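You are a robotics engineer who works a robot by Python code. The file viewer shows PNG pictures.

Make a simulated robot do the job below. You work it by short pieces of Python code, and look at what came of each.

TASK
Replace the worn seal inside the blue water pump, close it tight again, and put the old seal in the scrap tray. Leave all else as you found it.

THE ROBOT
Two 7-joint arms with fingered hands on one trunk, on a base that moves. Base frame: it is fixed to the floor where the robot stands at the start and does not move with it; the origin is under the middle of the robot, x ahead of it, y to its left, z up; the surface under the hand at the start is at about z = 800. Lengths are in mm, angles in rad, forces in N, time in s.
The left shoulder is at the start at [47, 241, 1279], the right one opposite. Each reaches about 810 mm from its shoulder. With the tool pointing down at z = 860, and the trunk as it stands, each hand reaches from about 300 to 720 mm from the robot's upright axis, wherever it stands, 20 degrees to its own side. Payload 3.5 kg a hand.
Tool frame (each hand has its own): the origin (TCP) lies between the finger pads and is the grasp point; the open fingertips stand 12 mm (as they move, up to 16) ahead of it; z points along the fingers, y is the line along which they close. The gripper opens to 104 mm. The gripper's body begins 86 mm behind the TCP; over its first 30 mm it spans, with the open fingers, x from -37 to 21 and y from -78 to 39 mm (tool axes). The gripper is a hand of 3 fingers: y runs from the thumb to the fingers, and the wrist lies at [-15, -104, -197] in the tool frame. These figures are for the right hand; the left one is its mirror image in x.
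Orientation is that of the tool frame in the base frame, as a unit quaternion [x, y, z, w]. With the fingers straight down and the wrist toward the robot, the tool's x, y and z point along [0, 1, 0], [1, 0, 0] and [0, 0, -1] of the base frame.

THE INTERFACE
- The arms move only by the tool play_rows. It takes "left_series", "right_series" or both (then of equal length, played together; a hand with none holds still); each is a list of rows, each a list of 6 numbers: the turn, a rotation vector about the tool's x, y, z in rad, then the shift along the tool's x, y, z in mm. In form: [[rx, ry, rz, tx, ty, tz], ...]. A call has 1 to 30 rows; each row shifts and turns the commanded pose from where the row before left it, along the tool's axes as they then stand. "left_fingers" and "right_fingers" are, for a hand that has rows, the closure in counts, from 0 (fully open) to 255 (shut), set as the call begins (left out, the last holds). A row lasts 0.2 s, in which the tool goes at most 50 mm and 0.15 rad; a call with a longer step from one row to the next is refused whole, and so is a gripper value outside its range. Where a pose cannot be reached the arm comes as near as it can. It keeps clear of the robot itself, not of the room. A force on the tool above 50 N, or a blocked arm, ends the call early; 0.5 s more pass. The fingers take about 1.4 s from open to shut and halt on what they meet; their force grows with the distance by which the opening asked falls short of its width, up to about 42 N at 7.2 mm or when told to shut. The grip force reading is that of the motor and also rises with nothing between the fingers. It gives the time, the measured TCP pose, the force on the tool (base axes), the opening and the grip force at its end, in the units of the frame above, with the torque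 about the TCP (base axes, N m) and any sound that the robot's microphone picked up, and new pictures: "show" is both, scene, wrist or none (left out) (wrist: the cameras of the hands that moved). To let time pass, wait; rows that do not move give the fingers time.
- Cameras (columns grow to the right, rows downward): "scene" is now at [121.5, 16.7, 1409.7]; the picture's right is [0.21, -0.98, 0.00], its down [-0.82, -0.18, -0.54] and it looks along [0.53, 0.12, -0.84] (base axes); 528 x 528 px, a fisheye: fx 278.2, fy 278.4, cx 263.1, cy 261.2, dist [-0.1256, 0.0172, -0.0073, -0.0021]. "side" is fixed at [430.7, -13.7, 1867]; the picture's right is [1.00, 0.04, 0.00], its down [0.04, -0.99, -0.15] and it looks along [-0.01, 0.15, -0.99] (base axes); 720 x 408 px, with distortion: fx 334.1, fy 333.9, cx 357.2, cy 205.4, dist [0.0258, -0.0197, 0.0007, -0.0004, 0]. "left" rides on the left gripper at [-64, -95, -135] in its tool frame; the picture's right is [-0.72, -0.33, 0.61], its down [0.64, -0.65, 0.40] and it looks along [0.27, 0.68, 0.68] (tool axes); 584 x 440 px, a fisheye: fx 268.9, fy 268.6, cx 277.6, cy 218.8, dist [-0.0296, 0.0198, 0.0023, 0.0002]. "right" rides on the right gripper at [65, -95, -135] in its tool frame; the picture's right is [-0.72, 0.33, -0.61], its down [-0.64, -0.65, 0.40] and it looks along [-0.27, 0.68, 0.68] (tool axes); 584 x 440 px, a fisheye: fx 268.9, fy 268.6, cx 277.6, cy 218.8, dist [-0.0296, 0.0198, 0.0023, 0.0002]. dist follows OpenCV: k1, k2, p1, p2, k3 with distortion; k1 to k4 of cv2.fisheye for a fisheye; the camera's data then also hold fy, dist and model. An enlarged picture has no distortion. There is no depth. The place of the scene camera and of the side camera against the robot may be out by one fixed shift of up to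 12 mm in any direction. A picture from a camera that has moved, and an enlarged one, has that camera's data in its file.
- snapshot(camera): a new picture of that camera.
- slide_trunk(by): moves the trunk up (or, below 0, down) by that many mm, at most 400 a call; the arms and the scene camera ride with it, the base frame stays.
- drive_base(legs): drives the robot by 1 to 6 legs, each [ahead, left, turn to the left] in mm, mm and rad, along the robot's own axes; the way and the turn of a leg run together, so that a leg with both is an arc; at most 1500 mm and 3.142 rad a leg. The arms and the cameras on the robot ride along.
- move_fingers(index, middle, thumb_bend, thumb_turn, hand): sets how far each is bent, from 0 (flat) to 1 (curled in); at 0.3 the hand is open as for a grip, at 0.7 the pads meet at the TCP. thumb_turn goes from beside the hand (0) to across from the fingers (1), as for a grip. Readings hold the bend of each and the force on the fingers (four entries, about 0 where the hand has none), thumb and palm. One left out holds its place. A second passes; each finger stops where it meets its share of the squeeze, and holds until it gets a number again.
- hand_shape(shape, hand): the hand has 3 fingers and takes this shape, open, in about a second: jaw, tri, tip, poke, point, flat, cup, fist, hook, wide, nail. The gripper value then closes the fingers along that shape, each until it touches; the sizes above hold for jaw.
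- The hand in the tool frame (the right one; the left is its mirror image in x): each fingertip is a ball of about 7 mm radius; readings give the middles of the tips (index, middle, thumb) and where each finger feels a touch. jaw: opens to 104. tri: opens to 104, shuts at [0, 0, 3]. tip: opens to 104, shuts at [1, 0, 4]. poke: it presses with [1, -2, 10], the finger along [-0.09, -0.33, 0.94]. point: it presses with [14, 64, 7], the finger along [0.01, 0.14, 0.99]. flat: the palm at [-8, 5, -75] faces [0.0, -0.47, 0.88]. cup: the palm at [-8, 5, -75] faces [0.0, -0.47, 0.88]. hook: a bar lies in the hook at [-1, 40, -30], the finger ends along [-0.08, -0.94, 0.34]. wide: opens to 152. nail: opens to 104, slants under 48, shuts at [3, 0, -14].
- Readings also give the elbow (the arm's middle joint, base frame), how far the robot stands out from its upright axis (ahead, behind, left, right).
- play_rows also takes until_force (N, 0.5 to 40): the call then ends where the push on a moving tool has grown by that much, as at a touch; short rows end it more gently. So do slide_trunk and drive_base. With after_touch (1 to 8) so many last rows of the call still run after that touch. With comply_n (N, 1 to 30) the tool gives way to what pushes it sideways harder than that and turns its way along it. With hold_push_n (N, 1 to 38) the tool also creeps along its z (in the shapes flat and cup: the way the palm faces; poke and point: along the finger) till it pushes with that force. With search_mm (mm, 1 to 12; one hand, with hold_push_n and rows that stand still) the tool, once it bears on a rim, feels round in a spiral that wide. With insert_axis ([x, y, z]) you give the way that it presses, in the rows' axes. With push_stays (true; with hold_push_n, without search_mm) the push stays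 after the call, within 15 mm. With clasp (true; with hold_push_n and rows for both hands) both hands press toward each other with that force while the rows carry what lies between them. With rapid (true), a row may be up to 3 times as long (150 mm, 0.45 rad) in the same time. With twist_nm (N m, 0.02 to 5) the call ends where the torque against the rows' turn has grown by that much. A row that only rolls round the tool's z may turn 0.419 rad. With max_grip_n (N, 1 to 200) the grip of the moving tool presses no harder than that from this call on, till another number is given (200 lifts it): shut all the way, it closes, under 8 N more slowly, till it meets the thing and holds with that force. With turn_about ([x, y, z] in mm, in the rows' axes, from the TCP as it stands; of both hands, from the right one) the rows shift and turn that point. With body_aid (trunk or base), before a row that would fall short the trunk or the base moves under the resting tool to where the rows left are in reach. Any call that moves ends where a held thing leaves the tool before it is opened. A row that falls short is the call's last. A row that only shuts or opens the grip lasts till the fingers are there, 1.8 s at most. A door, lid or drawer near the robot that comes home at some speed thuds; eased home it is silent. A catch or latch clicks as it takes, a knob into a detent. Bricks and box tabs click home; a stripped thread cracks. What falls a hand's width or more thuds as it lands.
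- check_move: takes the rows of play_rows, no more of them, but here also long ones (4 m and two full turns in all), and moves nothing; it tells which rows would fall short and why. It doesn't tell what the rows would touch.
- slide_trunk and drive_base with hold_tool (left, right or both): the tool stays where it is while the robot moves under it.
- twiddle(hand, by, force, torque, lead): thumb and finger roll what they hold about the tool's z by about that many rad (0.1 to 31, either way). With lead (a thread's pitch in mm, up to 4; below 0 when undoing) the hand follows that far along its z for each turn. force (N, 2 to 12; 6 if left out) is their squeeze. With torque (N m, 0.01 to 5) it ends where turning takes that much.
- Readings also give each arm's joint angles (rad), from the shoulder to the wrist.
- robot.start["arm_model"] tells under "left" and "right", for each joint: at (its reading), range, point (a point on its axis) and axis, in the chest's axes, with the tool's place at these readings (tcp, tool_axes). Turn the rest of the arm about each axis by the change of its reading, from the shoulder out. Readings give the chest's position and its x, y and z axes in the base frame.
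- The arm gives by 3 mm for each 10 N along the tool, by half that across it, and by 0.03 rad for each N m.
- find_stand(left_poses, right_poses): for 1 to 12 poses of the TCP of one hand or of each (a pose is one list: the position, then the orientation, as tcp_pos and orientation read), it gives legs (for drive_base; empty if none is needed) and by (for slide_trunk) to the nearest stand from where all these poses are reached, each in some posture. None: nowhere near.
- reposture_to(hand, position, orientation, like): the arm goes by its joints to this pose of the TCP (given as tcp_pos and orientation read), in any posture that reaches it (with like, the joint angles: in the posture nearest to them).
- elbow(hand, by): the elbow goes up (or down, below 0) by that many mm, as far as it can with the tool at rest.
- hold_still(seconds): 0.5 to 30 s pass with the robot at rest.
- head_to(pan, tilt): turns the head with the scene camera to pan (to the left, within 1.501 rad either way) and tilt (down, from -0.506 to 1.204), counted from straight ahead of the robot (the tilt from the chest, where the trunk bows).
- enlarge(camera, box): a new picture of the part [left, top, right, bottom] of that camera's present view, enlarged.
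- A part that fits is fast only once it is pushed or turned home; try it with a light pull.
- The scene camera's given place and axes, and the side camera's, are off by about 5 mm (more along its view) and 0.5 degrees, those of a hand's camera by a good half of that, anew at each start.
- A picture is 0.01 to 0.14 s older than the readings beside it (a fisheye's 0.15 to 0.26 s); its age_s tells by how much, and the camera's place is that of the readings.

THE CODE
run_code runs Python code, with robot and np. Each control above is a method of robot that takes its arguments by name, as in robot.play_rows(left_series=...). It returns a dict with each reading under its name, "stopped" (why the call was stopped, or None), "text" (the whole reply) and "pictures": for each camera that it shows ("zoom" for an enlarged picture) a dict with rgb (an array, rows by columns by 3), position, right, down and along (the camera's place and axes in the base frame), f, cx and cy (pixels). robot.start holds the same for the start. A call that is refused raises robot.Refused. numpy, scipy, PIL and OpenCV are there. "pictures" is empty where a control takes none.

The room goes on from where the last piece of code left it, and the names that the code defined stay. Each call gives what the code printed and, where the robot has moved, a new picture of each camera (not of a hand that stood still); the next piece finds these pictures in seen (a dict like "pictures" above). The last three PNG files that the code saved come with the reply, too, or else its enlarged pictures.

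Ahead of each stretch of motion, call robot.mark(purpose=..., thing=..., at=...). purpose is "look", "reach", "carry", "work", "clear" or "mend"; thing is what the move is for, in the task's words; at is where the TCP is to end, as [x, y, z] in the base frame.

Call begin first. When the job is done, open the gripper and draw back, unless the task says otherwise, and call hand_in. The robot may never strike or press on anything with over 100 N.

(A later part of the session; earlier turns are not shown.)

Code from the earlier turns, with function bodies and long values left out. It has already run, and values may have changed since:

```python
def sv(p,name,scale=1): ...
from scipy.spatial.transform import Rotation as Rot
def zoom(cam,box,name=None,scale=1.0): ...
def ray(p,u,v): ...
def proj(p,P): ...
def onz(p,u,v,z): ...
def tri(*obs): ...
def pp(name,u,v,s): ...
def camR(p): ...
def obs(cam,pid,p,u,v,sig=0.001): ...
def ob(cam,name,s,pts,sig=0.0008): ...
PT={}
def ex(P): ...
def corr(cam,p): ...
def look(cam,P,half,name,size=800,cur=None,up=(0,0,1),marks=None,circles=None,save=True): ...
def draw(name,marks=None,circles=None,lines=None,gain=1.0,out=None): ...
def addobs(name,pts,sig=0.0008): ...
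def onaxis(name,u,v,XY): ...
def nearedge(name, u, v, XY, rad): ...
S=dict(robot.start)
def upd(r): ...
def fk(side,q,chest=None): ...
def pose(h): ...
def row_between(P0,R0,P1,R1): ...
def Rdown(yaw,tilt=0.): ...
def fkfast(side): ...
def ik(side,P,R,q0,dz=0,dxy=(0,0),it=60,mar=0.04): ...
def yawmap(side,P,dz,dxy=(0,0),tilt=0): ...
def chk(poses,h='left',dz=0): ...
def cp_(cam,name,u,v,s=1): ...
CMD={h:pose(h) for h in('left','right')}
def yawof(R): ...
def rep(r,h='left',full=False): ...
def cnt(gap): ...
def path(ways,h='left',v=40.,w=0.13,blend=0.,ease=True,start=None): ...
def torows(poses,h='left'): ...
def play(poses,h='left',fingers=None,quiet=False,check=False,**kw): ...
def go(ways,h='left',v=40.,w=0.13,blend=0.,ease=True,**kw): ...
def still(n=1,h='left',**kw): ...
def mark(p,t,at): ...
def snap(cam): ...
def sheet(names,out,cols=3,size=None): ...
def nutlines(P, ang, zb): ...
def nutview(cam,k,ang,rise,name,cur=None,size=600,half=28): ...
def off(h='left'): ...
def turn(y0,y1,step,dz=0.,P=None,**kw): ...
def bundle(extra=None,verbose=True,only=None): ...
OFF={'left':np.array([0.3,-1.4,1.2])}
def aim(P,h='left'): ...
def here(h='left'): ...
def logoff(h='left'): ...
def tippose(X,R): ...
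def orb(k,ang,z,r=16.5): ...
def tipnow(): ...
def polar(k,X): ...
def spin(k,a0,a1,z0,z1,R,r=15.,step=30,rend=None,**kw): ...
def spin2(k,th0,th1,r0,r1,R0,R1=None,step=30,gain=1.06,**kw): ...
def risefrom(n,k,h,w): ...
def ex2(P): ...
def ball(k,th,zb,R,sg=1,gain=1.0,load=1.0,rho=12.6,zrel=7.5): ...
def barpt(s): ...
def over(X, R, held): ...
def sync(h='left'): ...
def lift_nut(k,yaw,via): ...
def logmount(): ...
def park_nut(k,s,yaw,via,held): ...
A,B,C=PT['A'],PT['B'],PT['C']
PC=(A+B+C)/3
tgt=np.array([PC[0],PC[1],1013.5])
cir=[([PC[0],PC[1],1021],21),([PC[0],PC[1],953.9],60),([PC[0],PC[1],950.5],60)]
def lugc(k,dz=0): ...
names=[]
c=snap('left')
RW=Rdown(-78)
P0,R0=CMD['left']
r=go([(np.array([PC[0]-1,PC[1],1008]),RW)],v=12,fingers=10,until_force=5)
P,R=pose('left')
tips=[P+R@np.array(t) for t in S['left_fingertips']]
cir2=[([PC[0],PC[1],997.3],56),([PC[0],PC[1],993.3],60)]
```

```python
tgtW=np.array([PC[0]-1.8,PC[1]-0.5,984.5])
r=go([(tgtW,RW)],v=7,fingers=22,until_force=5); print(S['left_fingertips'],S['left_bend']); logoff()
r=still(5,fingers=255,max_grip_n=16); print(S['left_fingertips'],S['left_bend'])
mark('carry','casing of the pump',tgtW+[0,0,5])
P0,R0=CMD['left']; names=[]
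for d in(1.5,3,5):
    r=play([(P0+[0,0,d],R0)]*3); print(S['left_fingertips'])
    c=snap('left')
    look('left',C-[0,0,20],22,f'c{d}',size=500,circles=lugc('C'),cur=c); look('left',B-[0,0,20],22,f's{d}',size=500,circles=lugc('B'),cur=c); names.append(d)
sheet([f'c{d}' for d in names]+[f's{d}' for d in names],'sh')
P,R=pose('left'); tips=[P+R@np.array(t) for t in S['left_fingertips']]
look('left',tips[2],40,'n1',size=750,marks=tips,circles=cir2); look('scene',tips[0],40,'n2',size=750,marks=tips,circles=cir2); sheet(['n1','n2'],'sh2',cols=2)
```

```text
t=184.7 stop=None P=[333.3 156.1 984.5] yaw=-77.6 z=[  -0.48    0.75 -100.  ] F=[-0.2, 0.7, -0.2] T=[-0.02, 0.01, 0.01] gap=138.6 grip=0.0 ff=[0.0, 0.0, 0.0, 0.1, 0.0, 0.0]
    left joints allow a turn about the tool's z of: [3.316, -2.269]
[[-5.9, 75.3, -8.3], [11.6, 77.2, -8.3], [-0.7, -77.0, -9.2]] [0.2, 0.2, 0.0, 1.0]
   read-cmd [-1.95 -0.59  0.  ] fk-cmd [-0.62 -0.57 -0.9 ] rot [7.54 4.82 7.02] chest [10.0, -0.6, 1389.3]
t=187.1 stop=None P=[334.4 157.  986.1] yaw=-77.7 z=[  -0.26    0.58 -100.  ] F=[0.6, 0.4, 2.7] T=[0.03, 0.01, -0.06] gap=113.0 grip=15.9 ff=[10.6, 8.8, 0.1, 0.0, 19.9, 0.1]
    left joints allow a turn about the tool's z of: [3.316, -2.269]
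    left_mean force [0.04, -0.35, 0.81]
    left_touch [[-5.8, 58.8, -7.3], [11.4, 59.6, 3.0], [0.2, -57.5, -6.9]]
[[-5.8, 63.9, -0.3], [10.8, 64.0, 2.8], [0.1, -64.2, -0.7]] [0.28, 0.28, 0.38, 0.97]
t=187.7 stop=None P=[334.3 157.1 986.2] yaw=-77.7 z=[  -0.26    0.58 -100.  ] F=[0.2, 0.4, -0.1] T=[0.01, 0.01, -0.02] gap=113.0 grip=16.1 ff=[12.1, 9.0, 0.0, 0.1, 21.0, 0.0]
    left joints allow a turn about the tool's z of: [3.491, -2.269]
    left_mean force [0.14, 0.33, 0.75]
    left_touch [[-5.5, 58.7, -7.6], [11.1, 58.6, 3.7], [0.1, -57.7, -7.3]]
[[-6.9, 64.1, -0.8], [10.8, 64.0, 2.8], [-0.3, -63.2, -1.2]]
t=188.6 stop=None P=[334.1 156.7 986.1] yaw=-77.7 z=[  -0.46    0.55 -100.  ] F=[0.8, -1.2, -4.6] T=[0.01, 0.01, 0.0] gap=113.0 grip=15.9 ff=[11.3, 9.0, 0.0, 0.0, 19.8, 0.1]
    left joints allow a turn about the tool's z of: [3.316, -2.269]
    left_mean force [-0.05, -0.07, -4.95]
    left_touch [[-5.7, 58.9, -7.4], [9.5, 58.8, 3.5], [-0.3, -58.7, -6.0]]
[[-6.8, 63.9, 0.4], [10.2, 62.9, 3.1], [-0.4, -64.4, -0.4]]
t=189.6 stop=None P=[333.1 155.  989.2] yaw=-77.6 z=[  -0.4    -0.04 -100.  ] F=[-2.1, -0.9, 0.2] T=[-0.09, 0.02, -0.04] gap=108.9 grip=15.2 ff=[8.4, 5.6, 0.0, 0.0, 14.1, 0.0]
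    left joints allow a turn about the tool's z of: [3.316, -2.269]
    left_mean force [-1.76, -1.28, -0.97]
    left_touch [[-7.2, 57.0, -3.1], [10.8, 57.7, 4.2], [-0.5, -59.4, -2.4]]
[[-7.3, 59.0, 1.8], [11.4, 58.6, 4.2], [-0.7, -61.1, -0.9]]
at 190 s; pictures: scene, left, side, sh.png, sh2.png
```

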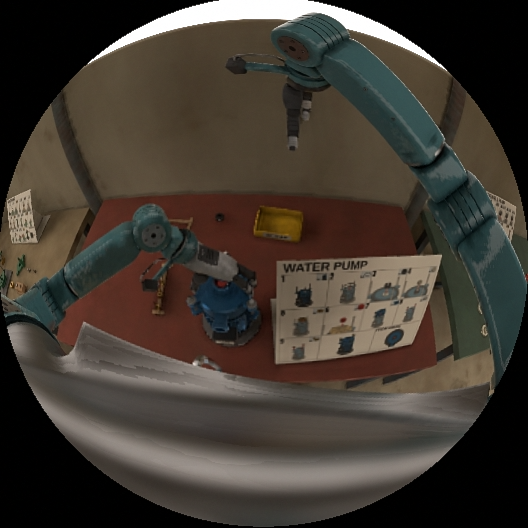

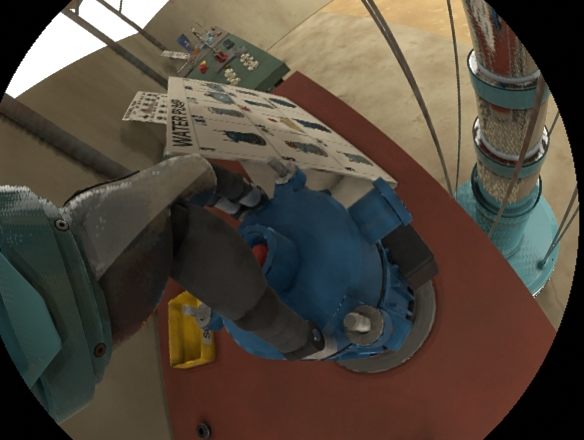

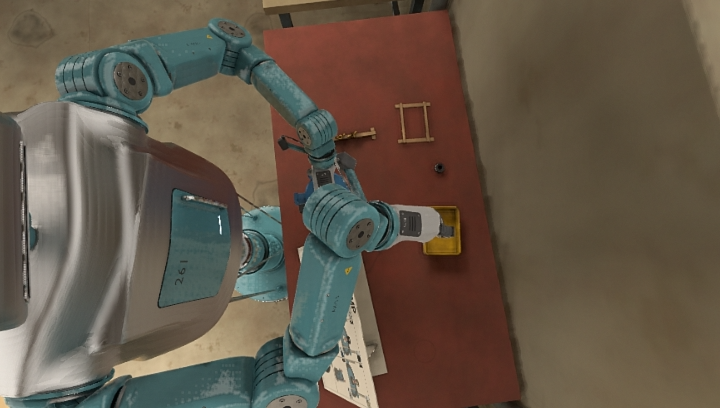

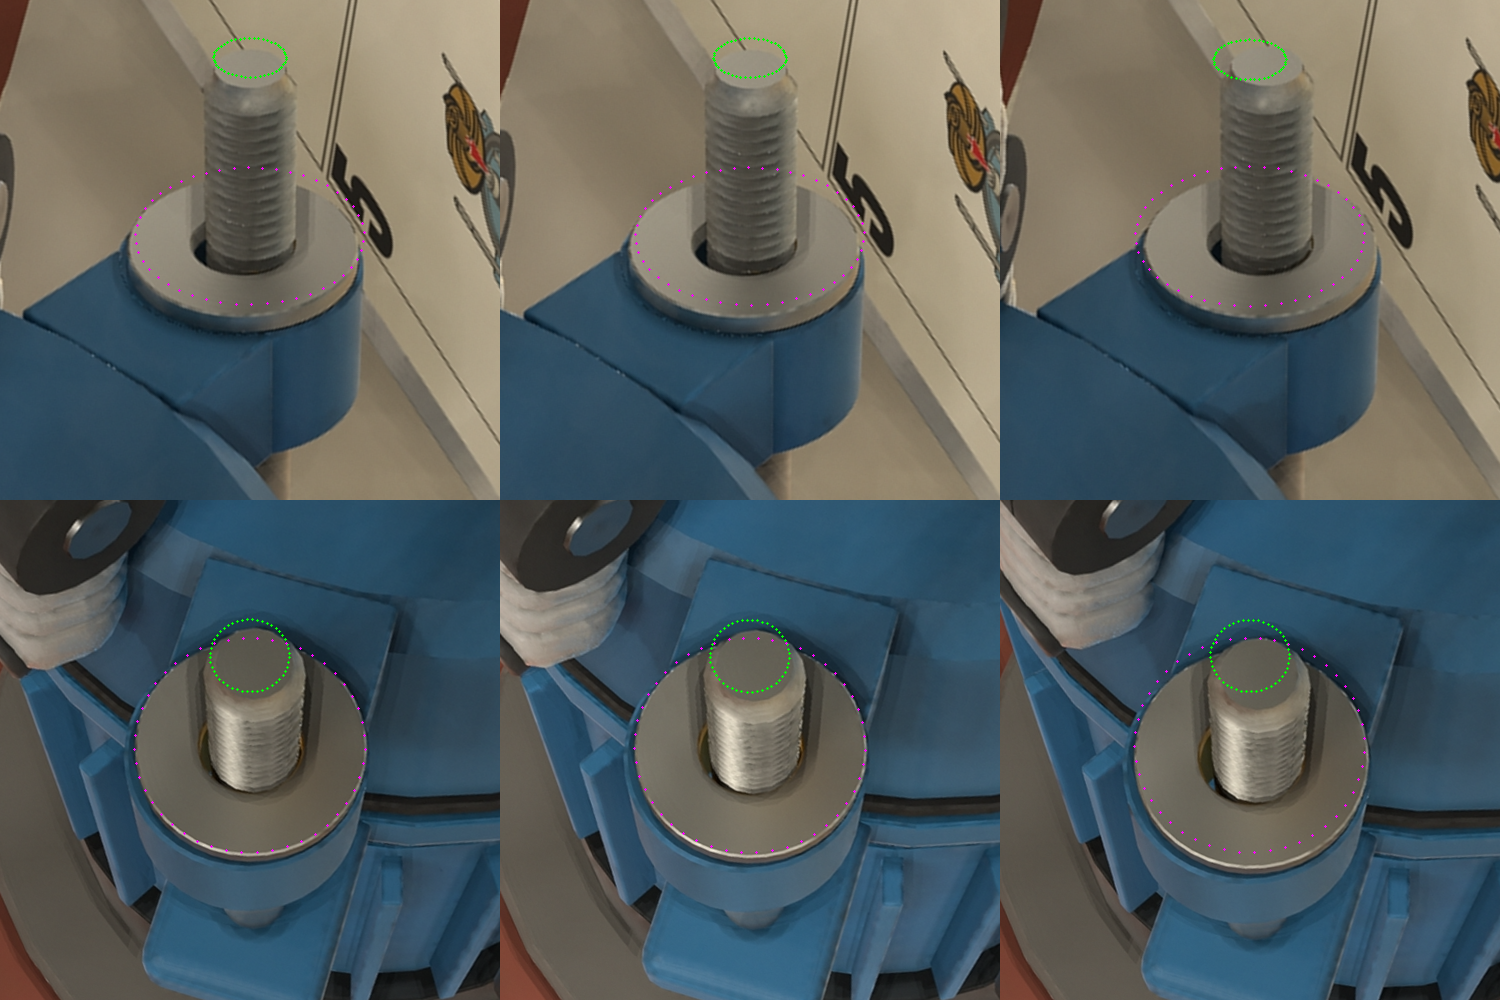

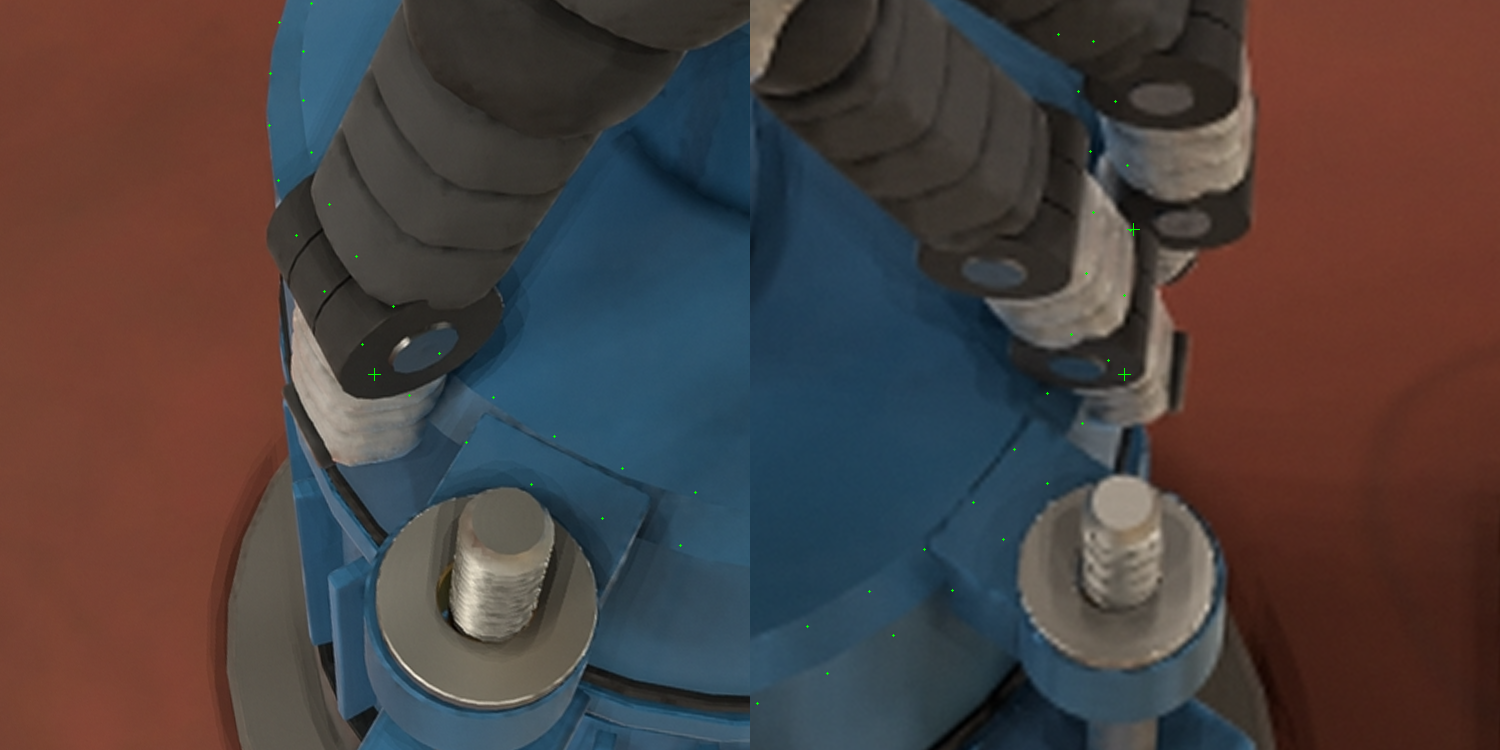

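```python
RC=Rdown(-72); OFF['left']=np.array([-0.4,-0.3,0.2])
tgtC=np.array([PC[0]-0.3,PC[1]-0.6,1009.6])-RC@np.array([1.5,0,0])
mark('mend','casing of the pump',tgtC)
P0,R0=CMD['left']
r=play([(P0,R0)]*2+path([(aim(tgtC+[0,0,29]),RC)],v=14),fingers=25,max_grip_n=200,quiet=True)
r=upd(robot.hand_shape(shape='jaw',hand='left')); rep(r); logoff()
r=play([CMD['left']]*2+path([(aim(tgtC),RC)],v=6),fingers=cnt(54),until_force=6); logoff(); print(S['left_fingertips'])
r=still(8,fingers=255,max_grip_n=200); print(S['left_fingertips'],S['left_bend'])
P,R=pose('left'); tips=[P+R@np.array(t) for t in S['left_fingertips']]
look('left',tgt+[0,0,0],40,'n1',size=750,marks=tips,circles=cir); look('scene',tgt+[0,0,0],40,'n2',size=750,marks=tips,circles=cir); sheet(['n1','n2'],'sh2',cols=2)
```

```text
t=193.5 stop=None P=[ 335.1  156.5 1038.1] yaw=-71.7 z=[  -0.43    0.13 -100.  ] F=[0.8, -0.6, -0.1] T=[-0.03, 0.02, 0.0] gap=99.4 grip=0.1 ff=[0.0, 0.0, 0.1, 0.1, 0.0, 0.0]
   read-cmd [-0.62  0.08 -0.3 ] fk-cmd [-0.66 -0.72 -0.47] rot [1.35 4.26 5.28] chest [10.0, -0.6, 1389.3]
t=196.8 stop=None P=[ 334.   155.9 1009.9] yaw=-71.7 z=[  -0.43    0.13 -100.  ] F=[0.0, -0.3, -0.7] T=[0.03, 0.02, 0.02] gap=52.8 grip=0.1 ff=[0.0, 0.0, 0.0, 0.1, 0.1, 0.0]
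    left joints allow a turn about the tool's z of: [3.316, -2.269]
   read-cmd [-1.72 -0.52  0.5 ] fk-cmd [-1.04 -0.98 -0.79] rot [1.35 4.26 5.28] chest [10.0, -0.6, 1389.3]
[[-6.0, 33.4, 4.9], [11.1, 34.4, 3.9], [0.1, -34.5, 2.8]]
t=199.5 stop=None P=[ 331.3  154.3 1009.9] yaw=-72.2 z=[  -0.07   -0.82 -100.  ] F=[-4.9, -0.1, 2.2] T=[-0.24, -0.05, -0.09] gap=20.7 grip=41.7 ff=[22.4, 14.0, 0.1, 0.0, 38.9, 0.0]
    left joints allow a turn about the tool's z of: [3.316, -2.269]
    left_mean force [-2.21, -0.2, 0.89]
    left_touch [[-3.2, 16.5, 6.9], [9.0, 19.0, 9.7], [1.0, -19.8, 2.0]]
[[-5.2, 15.8, 4.0], [12.0, 19.8, 4.0], [-0.5, -20.7, 2.2]] [0.63, 0.6, 0.57, 1.0]
at 200 s; pictures: scene, left, side, sh2.png
```

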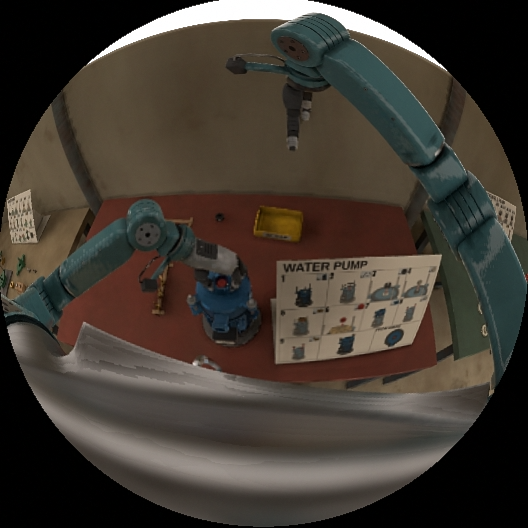

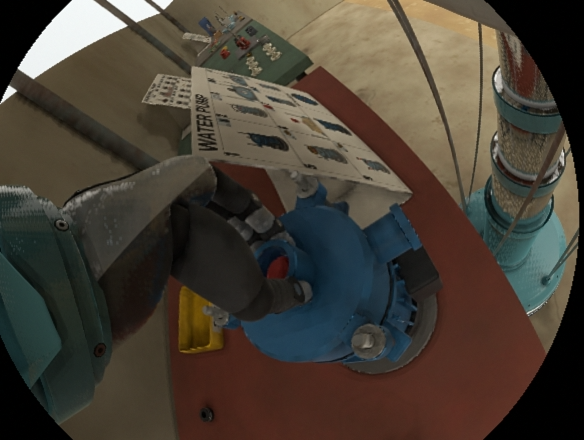

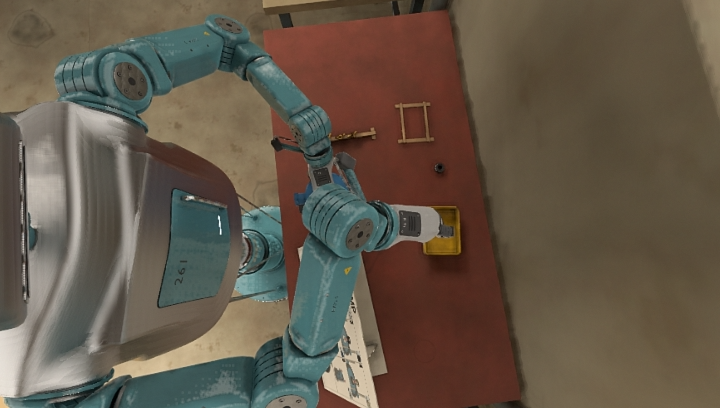

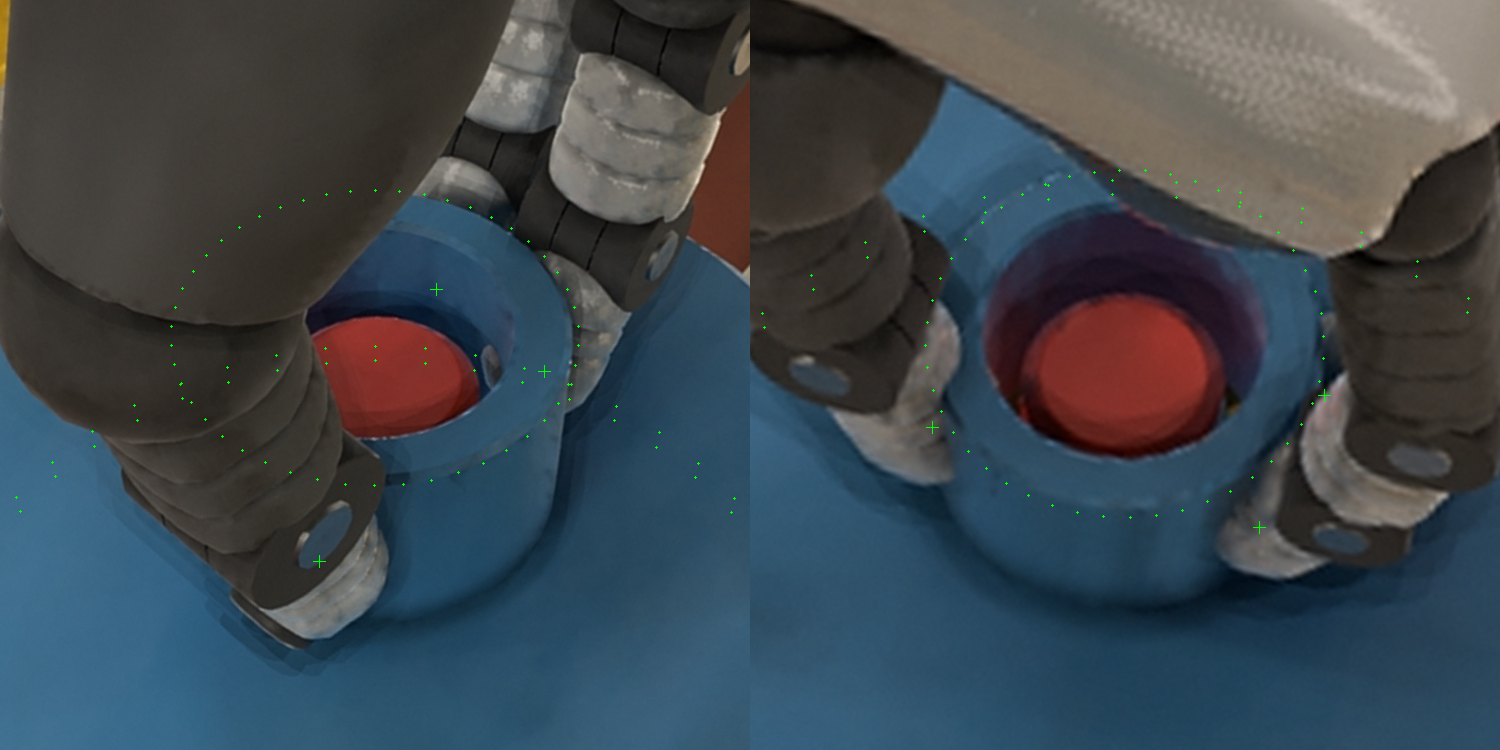

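```python
mark('carry','casing of the pump',tgtC+[0,0,8])
P0,R0=CMD['left']; P0=P0+[-1.5,-0.3,0]; names=[]
for ds in((1,2,3,3),(4,5,6,6),(7,8,9,9)):
    r=play([(P0+[0,0,d],R0) for d in ds]); print(S['left_fingertips']); d=ds[-1]
    c=snap('left')
    look('left',C-[0,0,20],22,f'c{d}',size=500,circles=lugc('C'),cur=c); look('left',B-[0,0,20],22,f's{d}',size=500,circles=lugc('B'),cur=c); names.append(d)
    if r['stopped']: break
sheet([f'c{d}' for d in names]+[f's{d}' for d in names],'sh',cols=len(names))
```

```text
t=200.4 stop=None P=[ 330.8  154.6 1010.1] yaw=-71.8 z=[  -0.1    -0.62 -100.  ] F=[-1.8, -1.5, -2.5] T=[-0.25, -0.07, -0.03] gap=20.2 grip=41.8 ff=[22.4, 15.8, 0.0, 0.0, 37.6, 0.0]
    left joints allow a turn about the tool's z of: [3.316, -2.094]
    left_touch [[-5.4, 16.4, 6.2], [8.6, 19.0, 9.9], [0.3, -19.6, 2.1]]
[[-6.8, 16.0, 3.7], [12.0, 19.8, 4.0], [-0.5, -20.7, 2.2]]
t=201.5 stop=None P=[ 331.2  154.4 1011.4] yaw=-71.7 z=[  -0.56   -0.29 -100.  ] F=[-2.6, -3.1, -6.1] T=[-0.26, -0.09, 0.01] gap=19.2 grip=42.0 ff=[24.7, 16.5, 0.0, 0.0, 38.6, 0.0]
    left joints allow a turn about the tool's z of: [3.316, -2.094]
    left_touch [[-5.3, 16.3, 7.3], [8.3, 20.0, 10.7], [-0.7, -18.9, 2.1]]
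[[-6.8, 16.0, 3.7], [12.3, 21.4, 4.7], [-0.5, -20.3, 2.2]]
t=202.4 stop=None P=[ 330.7  154.5 1011.9] yaw=-71.8 z=[  -0.62    0.1  -100.  ] F=[-2.0, -2.8, -11.0] T=[-0.29, -0.11, -0.03] gap=17.7 grip=41.6 ff=[25.6, 15.7, 0.0, 0.1, 38.8, 0.1]
    left joints allow a turn about the tool's z of: [3.316, -2.094]
    left_touch [[-5.5, 15.9, 6.8], [8.8, 20.1, 11.0], [-0.2, -18.4, 2.0]]
[[-6.8, 16.0, 3.7], [12.3, 20.5, 4.6], [-0.1, -20.0, 2.0]]
at 202 s; pictures: scene, left, side, sh.png
```

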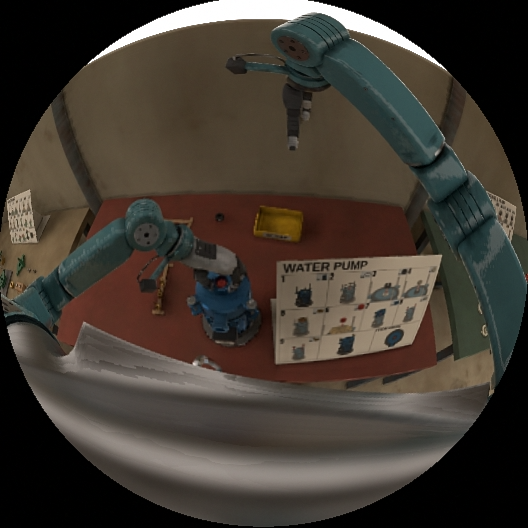

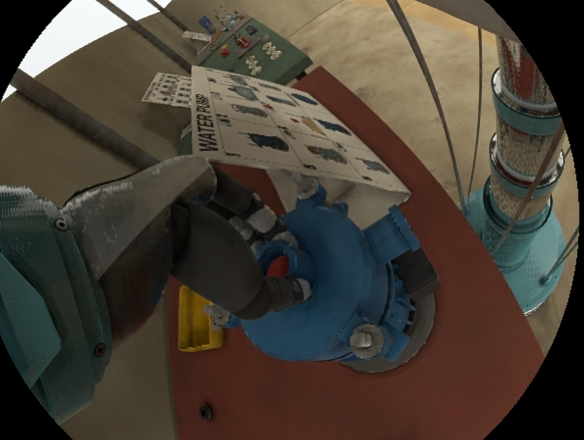

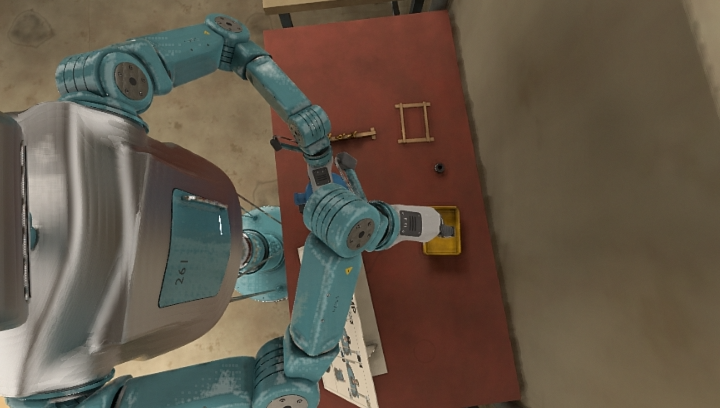

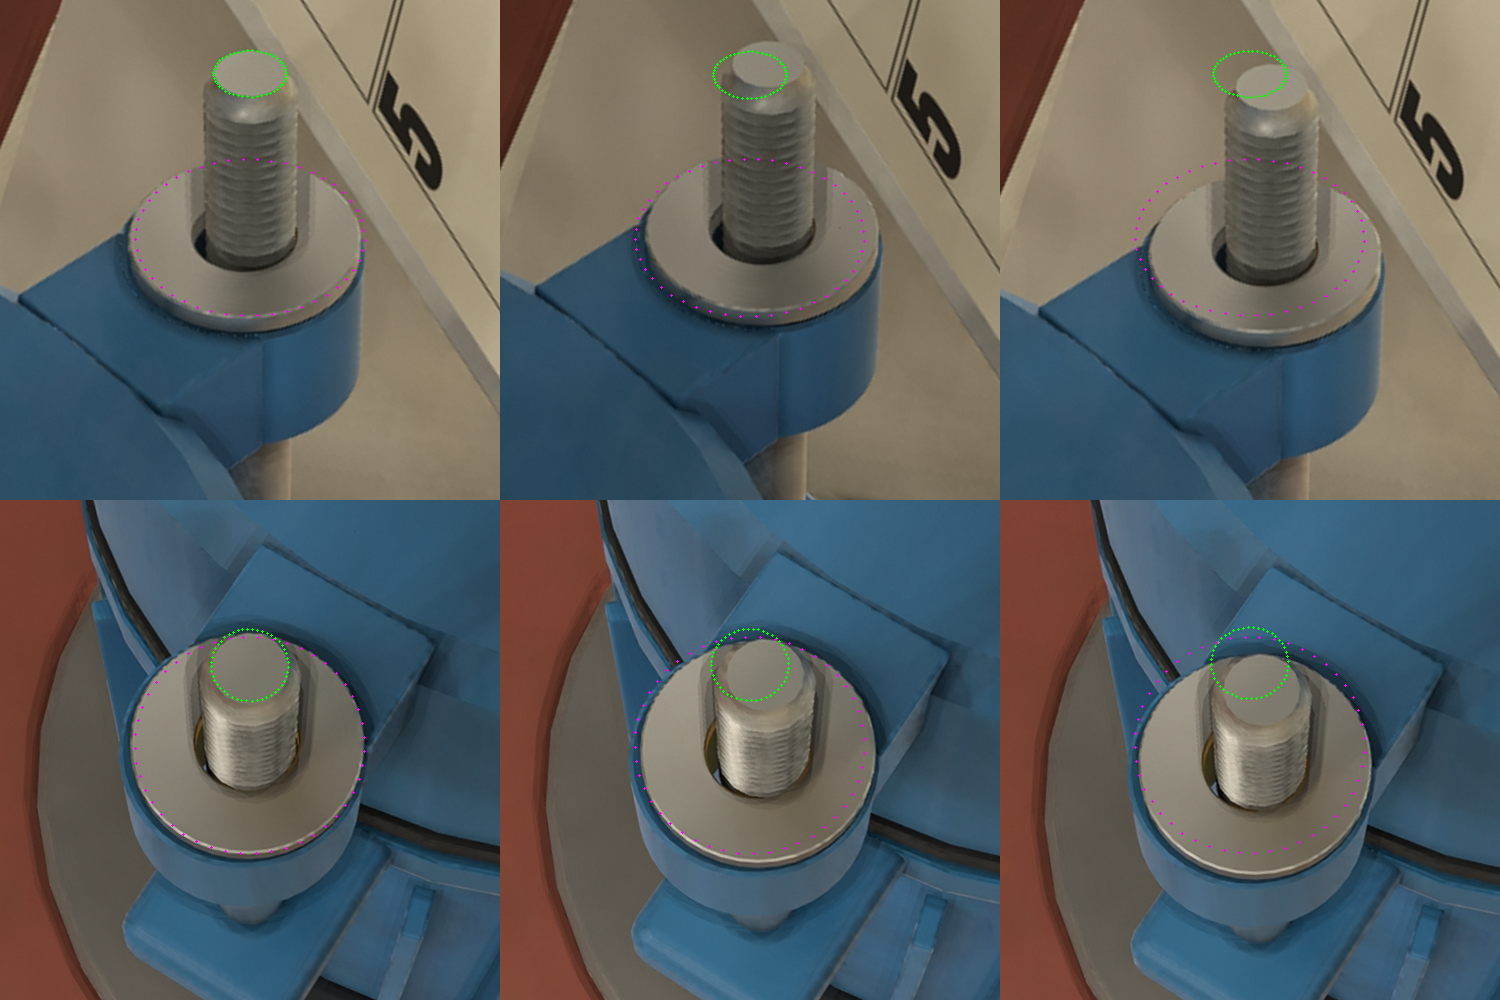

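```python
mark('carry','casing of the pump',tgtC+[0,0,12]); names=[]
for ds in((10,11,12,12),(13,14,15,15),(16,17,18,18)):
    r=play([(P0+[0,0,d],R0) for d in ds]); print(S['left_fingertips']); d=ds[-1]
    c=snap('left')
    look('left',C-[0,0,20],22,f'c{d}',size=500,circles=lugc('C'),cur=c); look('left',B-[0,0,20],22,f's{d}',size=500,circles=lugc('B'),cur=c); names.append(d)
    if r['stopped'] or S['left_ft_force'][2]<-22 or S['left_ft_force'][2]>-6: break
sheet([f'c{d}' for d in names]+[f's{d}' for d in names],'sh',cols=len(names))
```

```text
t=203.3 stop=None P=[ 332.3  155.1 1013.8] yaw=-71.7 z=[ -1.05   0.24 -99.99] F=[-1.5, -2.4, -14.1] T=[-0.14, -0.05, 0.05] gap=17.4 grip=41.4 ff=[27.1, 16.4, 0.0, 0.1, 38.2, 0.1]
    left joints allow a turn about the tool's z of: [3.316, -2.094]
    left_touch [[-6.3, 15.8, 6.1], [9.7, 20.4, 10.7], [0.3, -19.4, 2.7]]
[[-6.8, 16.0, 3.7], [11.5, 22.3, 5.4], [0.1, -19.9, 2.4]]
t=204.2 stop=None P=[ 330.8  156.5 1015.8] yaw=-71.7 z=[ -1.05   0.24 -99.99] F=[-1.2, -4.1, -17.9] T=[-0.13, -0.04, 0.04] gap=17.0 grip=41.8 ff=[27.2, 16.7, 0.1, 0.0, 37.7, 0.0]
    left joints allow a turn about the tool's z of: [3.316, -2.094]
    left_touch [[-6.2, 17.5, 5.5], [8.6, 20.7, 11.6], [0.0, -18.2, 2.0]]
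[[-7.1, 16.4, 5.4], [10.5, 22.2, 6.0], [0.1, -19.9, 2.4]]
t=205.2 stop=None P=[ 331.4  155.6 1019.6] yaw=-71.7 z=[ -1.05   0.24 -99.99] F=[-2.0, -4.3, -16.1] T=[-0.14, 0.0, 0.01] gap=16.7 grip=42.1 ff=[26.4, 16.4, 0.1, 0.0, 37.7, 0.0]
    left joints allow a turn about the tool's z of: [3.316, -2.094]
    left_touch [[-6.3, 16.9, 6.1], [8.1, 20.9, 11.8], [-0.2, -18.2, 2.0]]
[[-7.1, 16.4, 5.4], [10.5, 22.2, 6.0], [0.1, -19.9, 2.4]]
at 205 s; pictures: scene, left, side, sh.png
```

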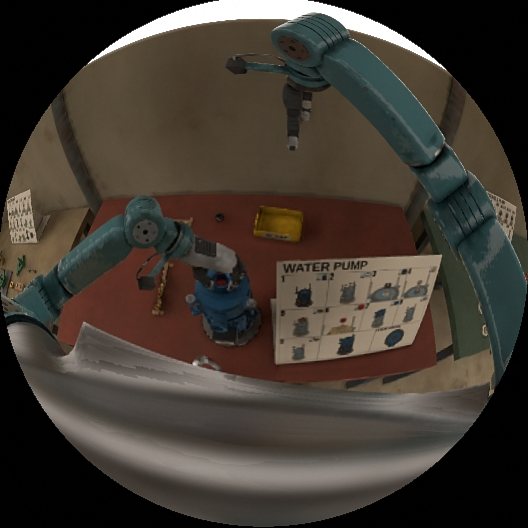

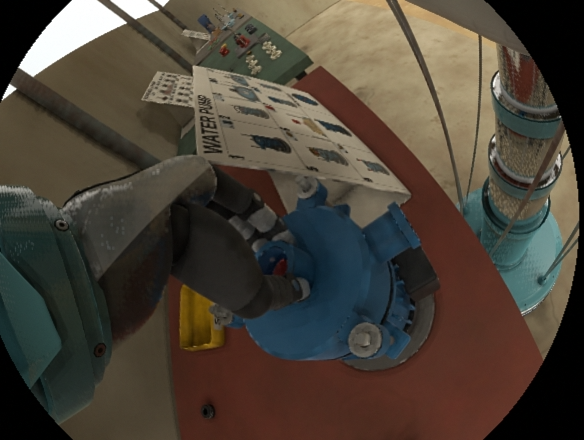

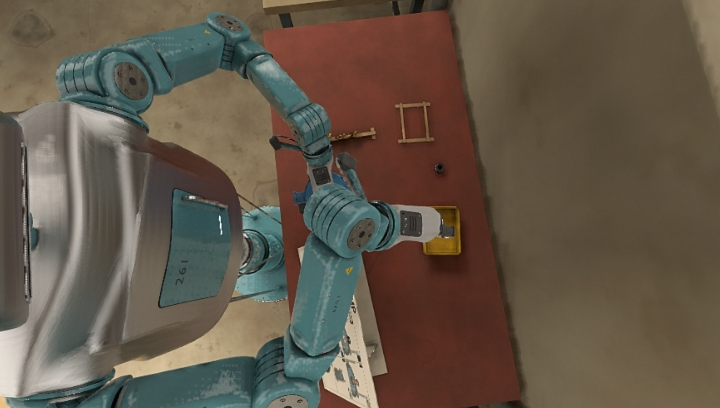

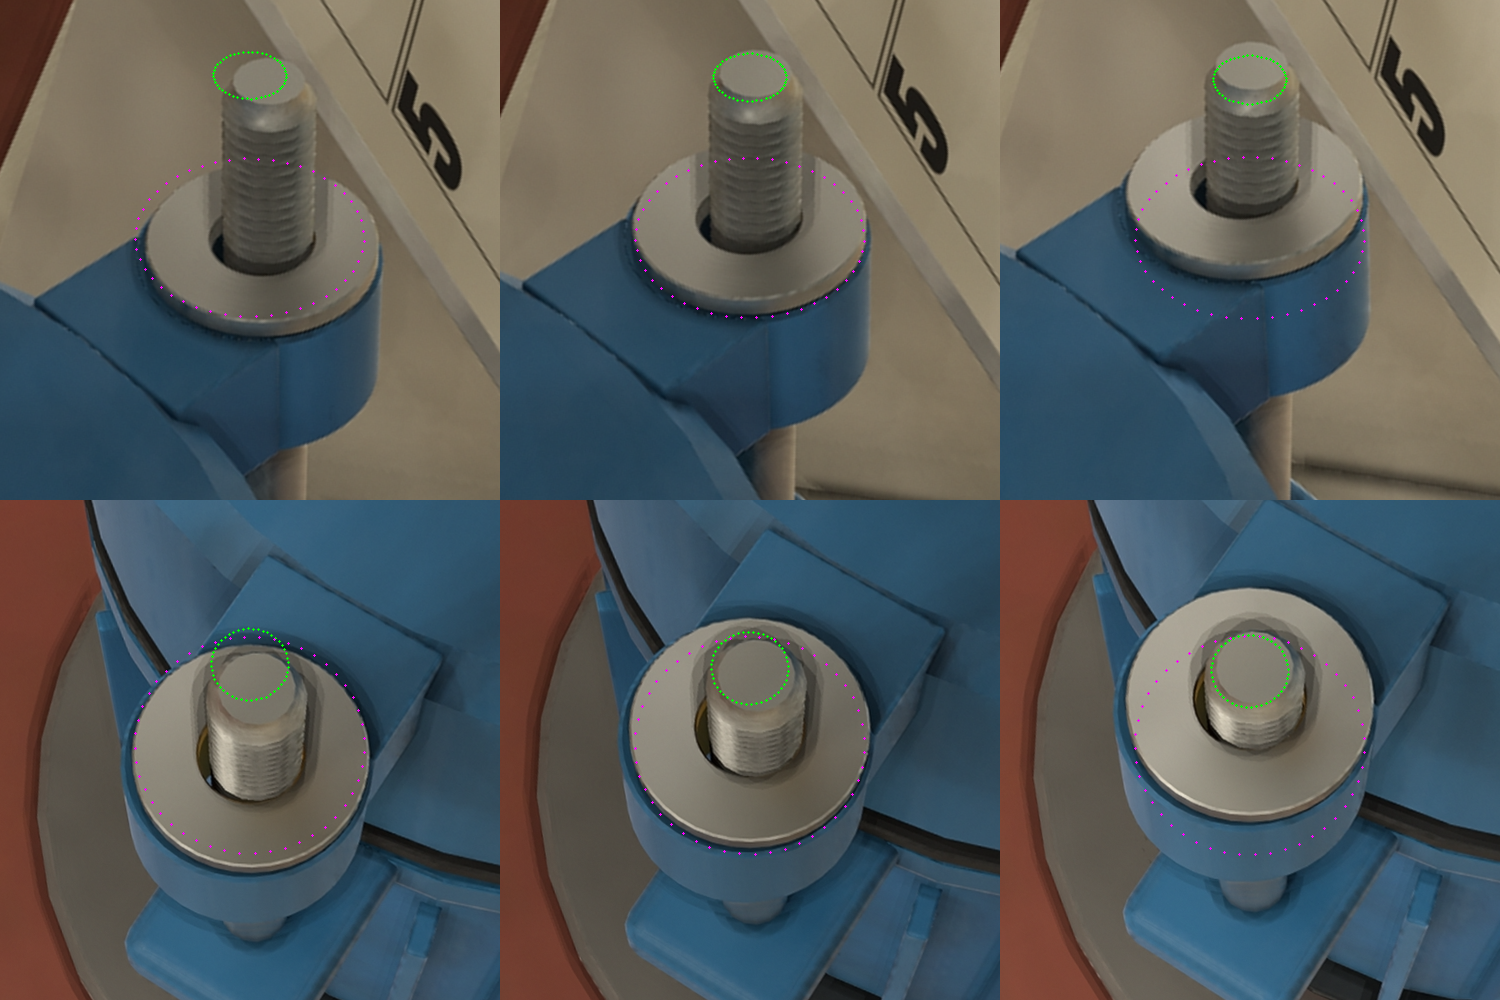

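```python
def rotb(R,rx=0,ry=0,rz=0): return Rot.from_rotvec(np.radians([rx,ry,rz])).as_matrix()@R
P1,R1=CMD['left']; R2=rotb(R1,-1.5,0,0)
mark('carry','casing of the pump',here()+[-0.5,-1,0])
r=play(path([(P1+[-0.5,-1.0,7],R2)],v=2.5)+[(P1+[-0.5,-1.0,7],R2)]*3); print(S['left_fingertips'])
def lugsheet(dz,zc=None,half=22):
    cl,cs=snap('left'),snap('scene')
    for cam,c in(('left',cl),('scene',cs)):
        for k in 'ABC': look(cam,PT[k]+[0,0,(dz-18)*0.6 if zc is None else zc],half,cam+k,size=520,circles=lugc(k,dz),cur=c)
    sheet([c+k for c in('left','scene') for k in 'ABC'],'sh')
lugsheet(13)
P,R=pose('left'); tips=[P+R@np.array(t) for t in S['left_fingertips']]
look('left',P,40,'n1',size=750,marks=tips); look('scene',P,40,'n2',size=750,marks=tips); sheet(['n1','n2'],'sh2',cols=2)
```

```text
t=206.6 stop=stopped in row 6 (left hand): the held thing left the tool; the commanded pose is now the measured one P=[ 333.2  155.4 1039.8] yaw=-71.7 z=[ -0.11  -1.84 -99.98] F=[-0.1, -0.2, 0.2] T=[0.0, 0.0, -0.03] gap=0.0 grip=9.0 ff=[0.0, 0.0, 0.1, 0.1, 0.1, 0.0]
    left joints allow a turn about the tool's z of: [3.316, -2.094] | stopped in row 6 (left hand): the held thing left the tool; the commanded pose is now the measured one
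    left_mean force [-0.15, -0.37, 0.13]
[[-5.9, 7.5, 3.6], [10.4, 4.9, 4.2], [0.1, -7.1, 3.2]]
at 207 s; pictures: scene, left, side, sh.png, sh2.png
```

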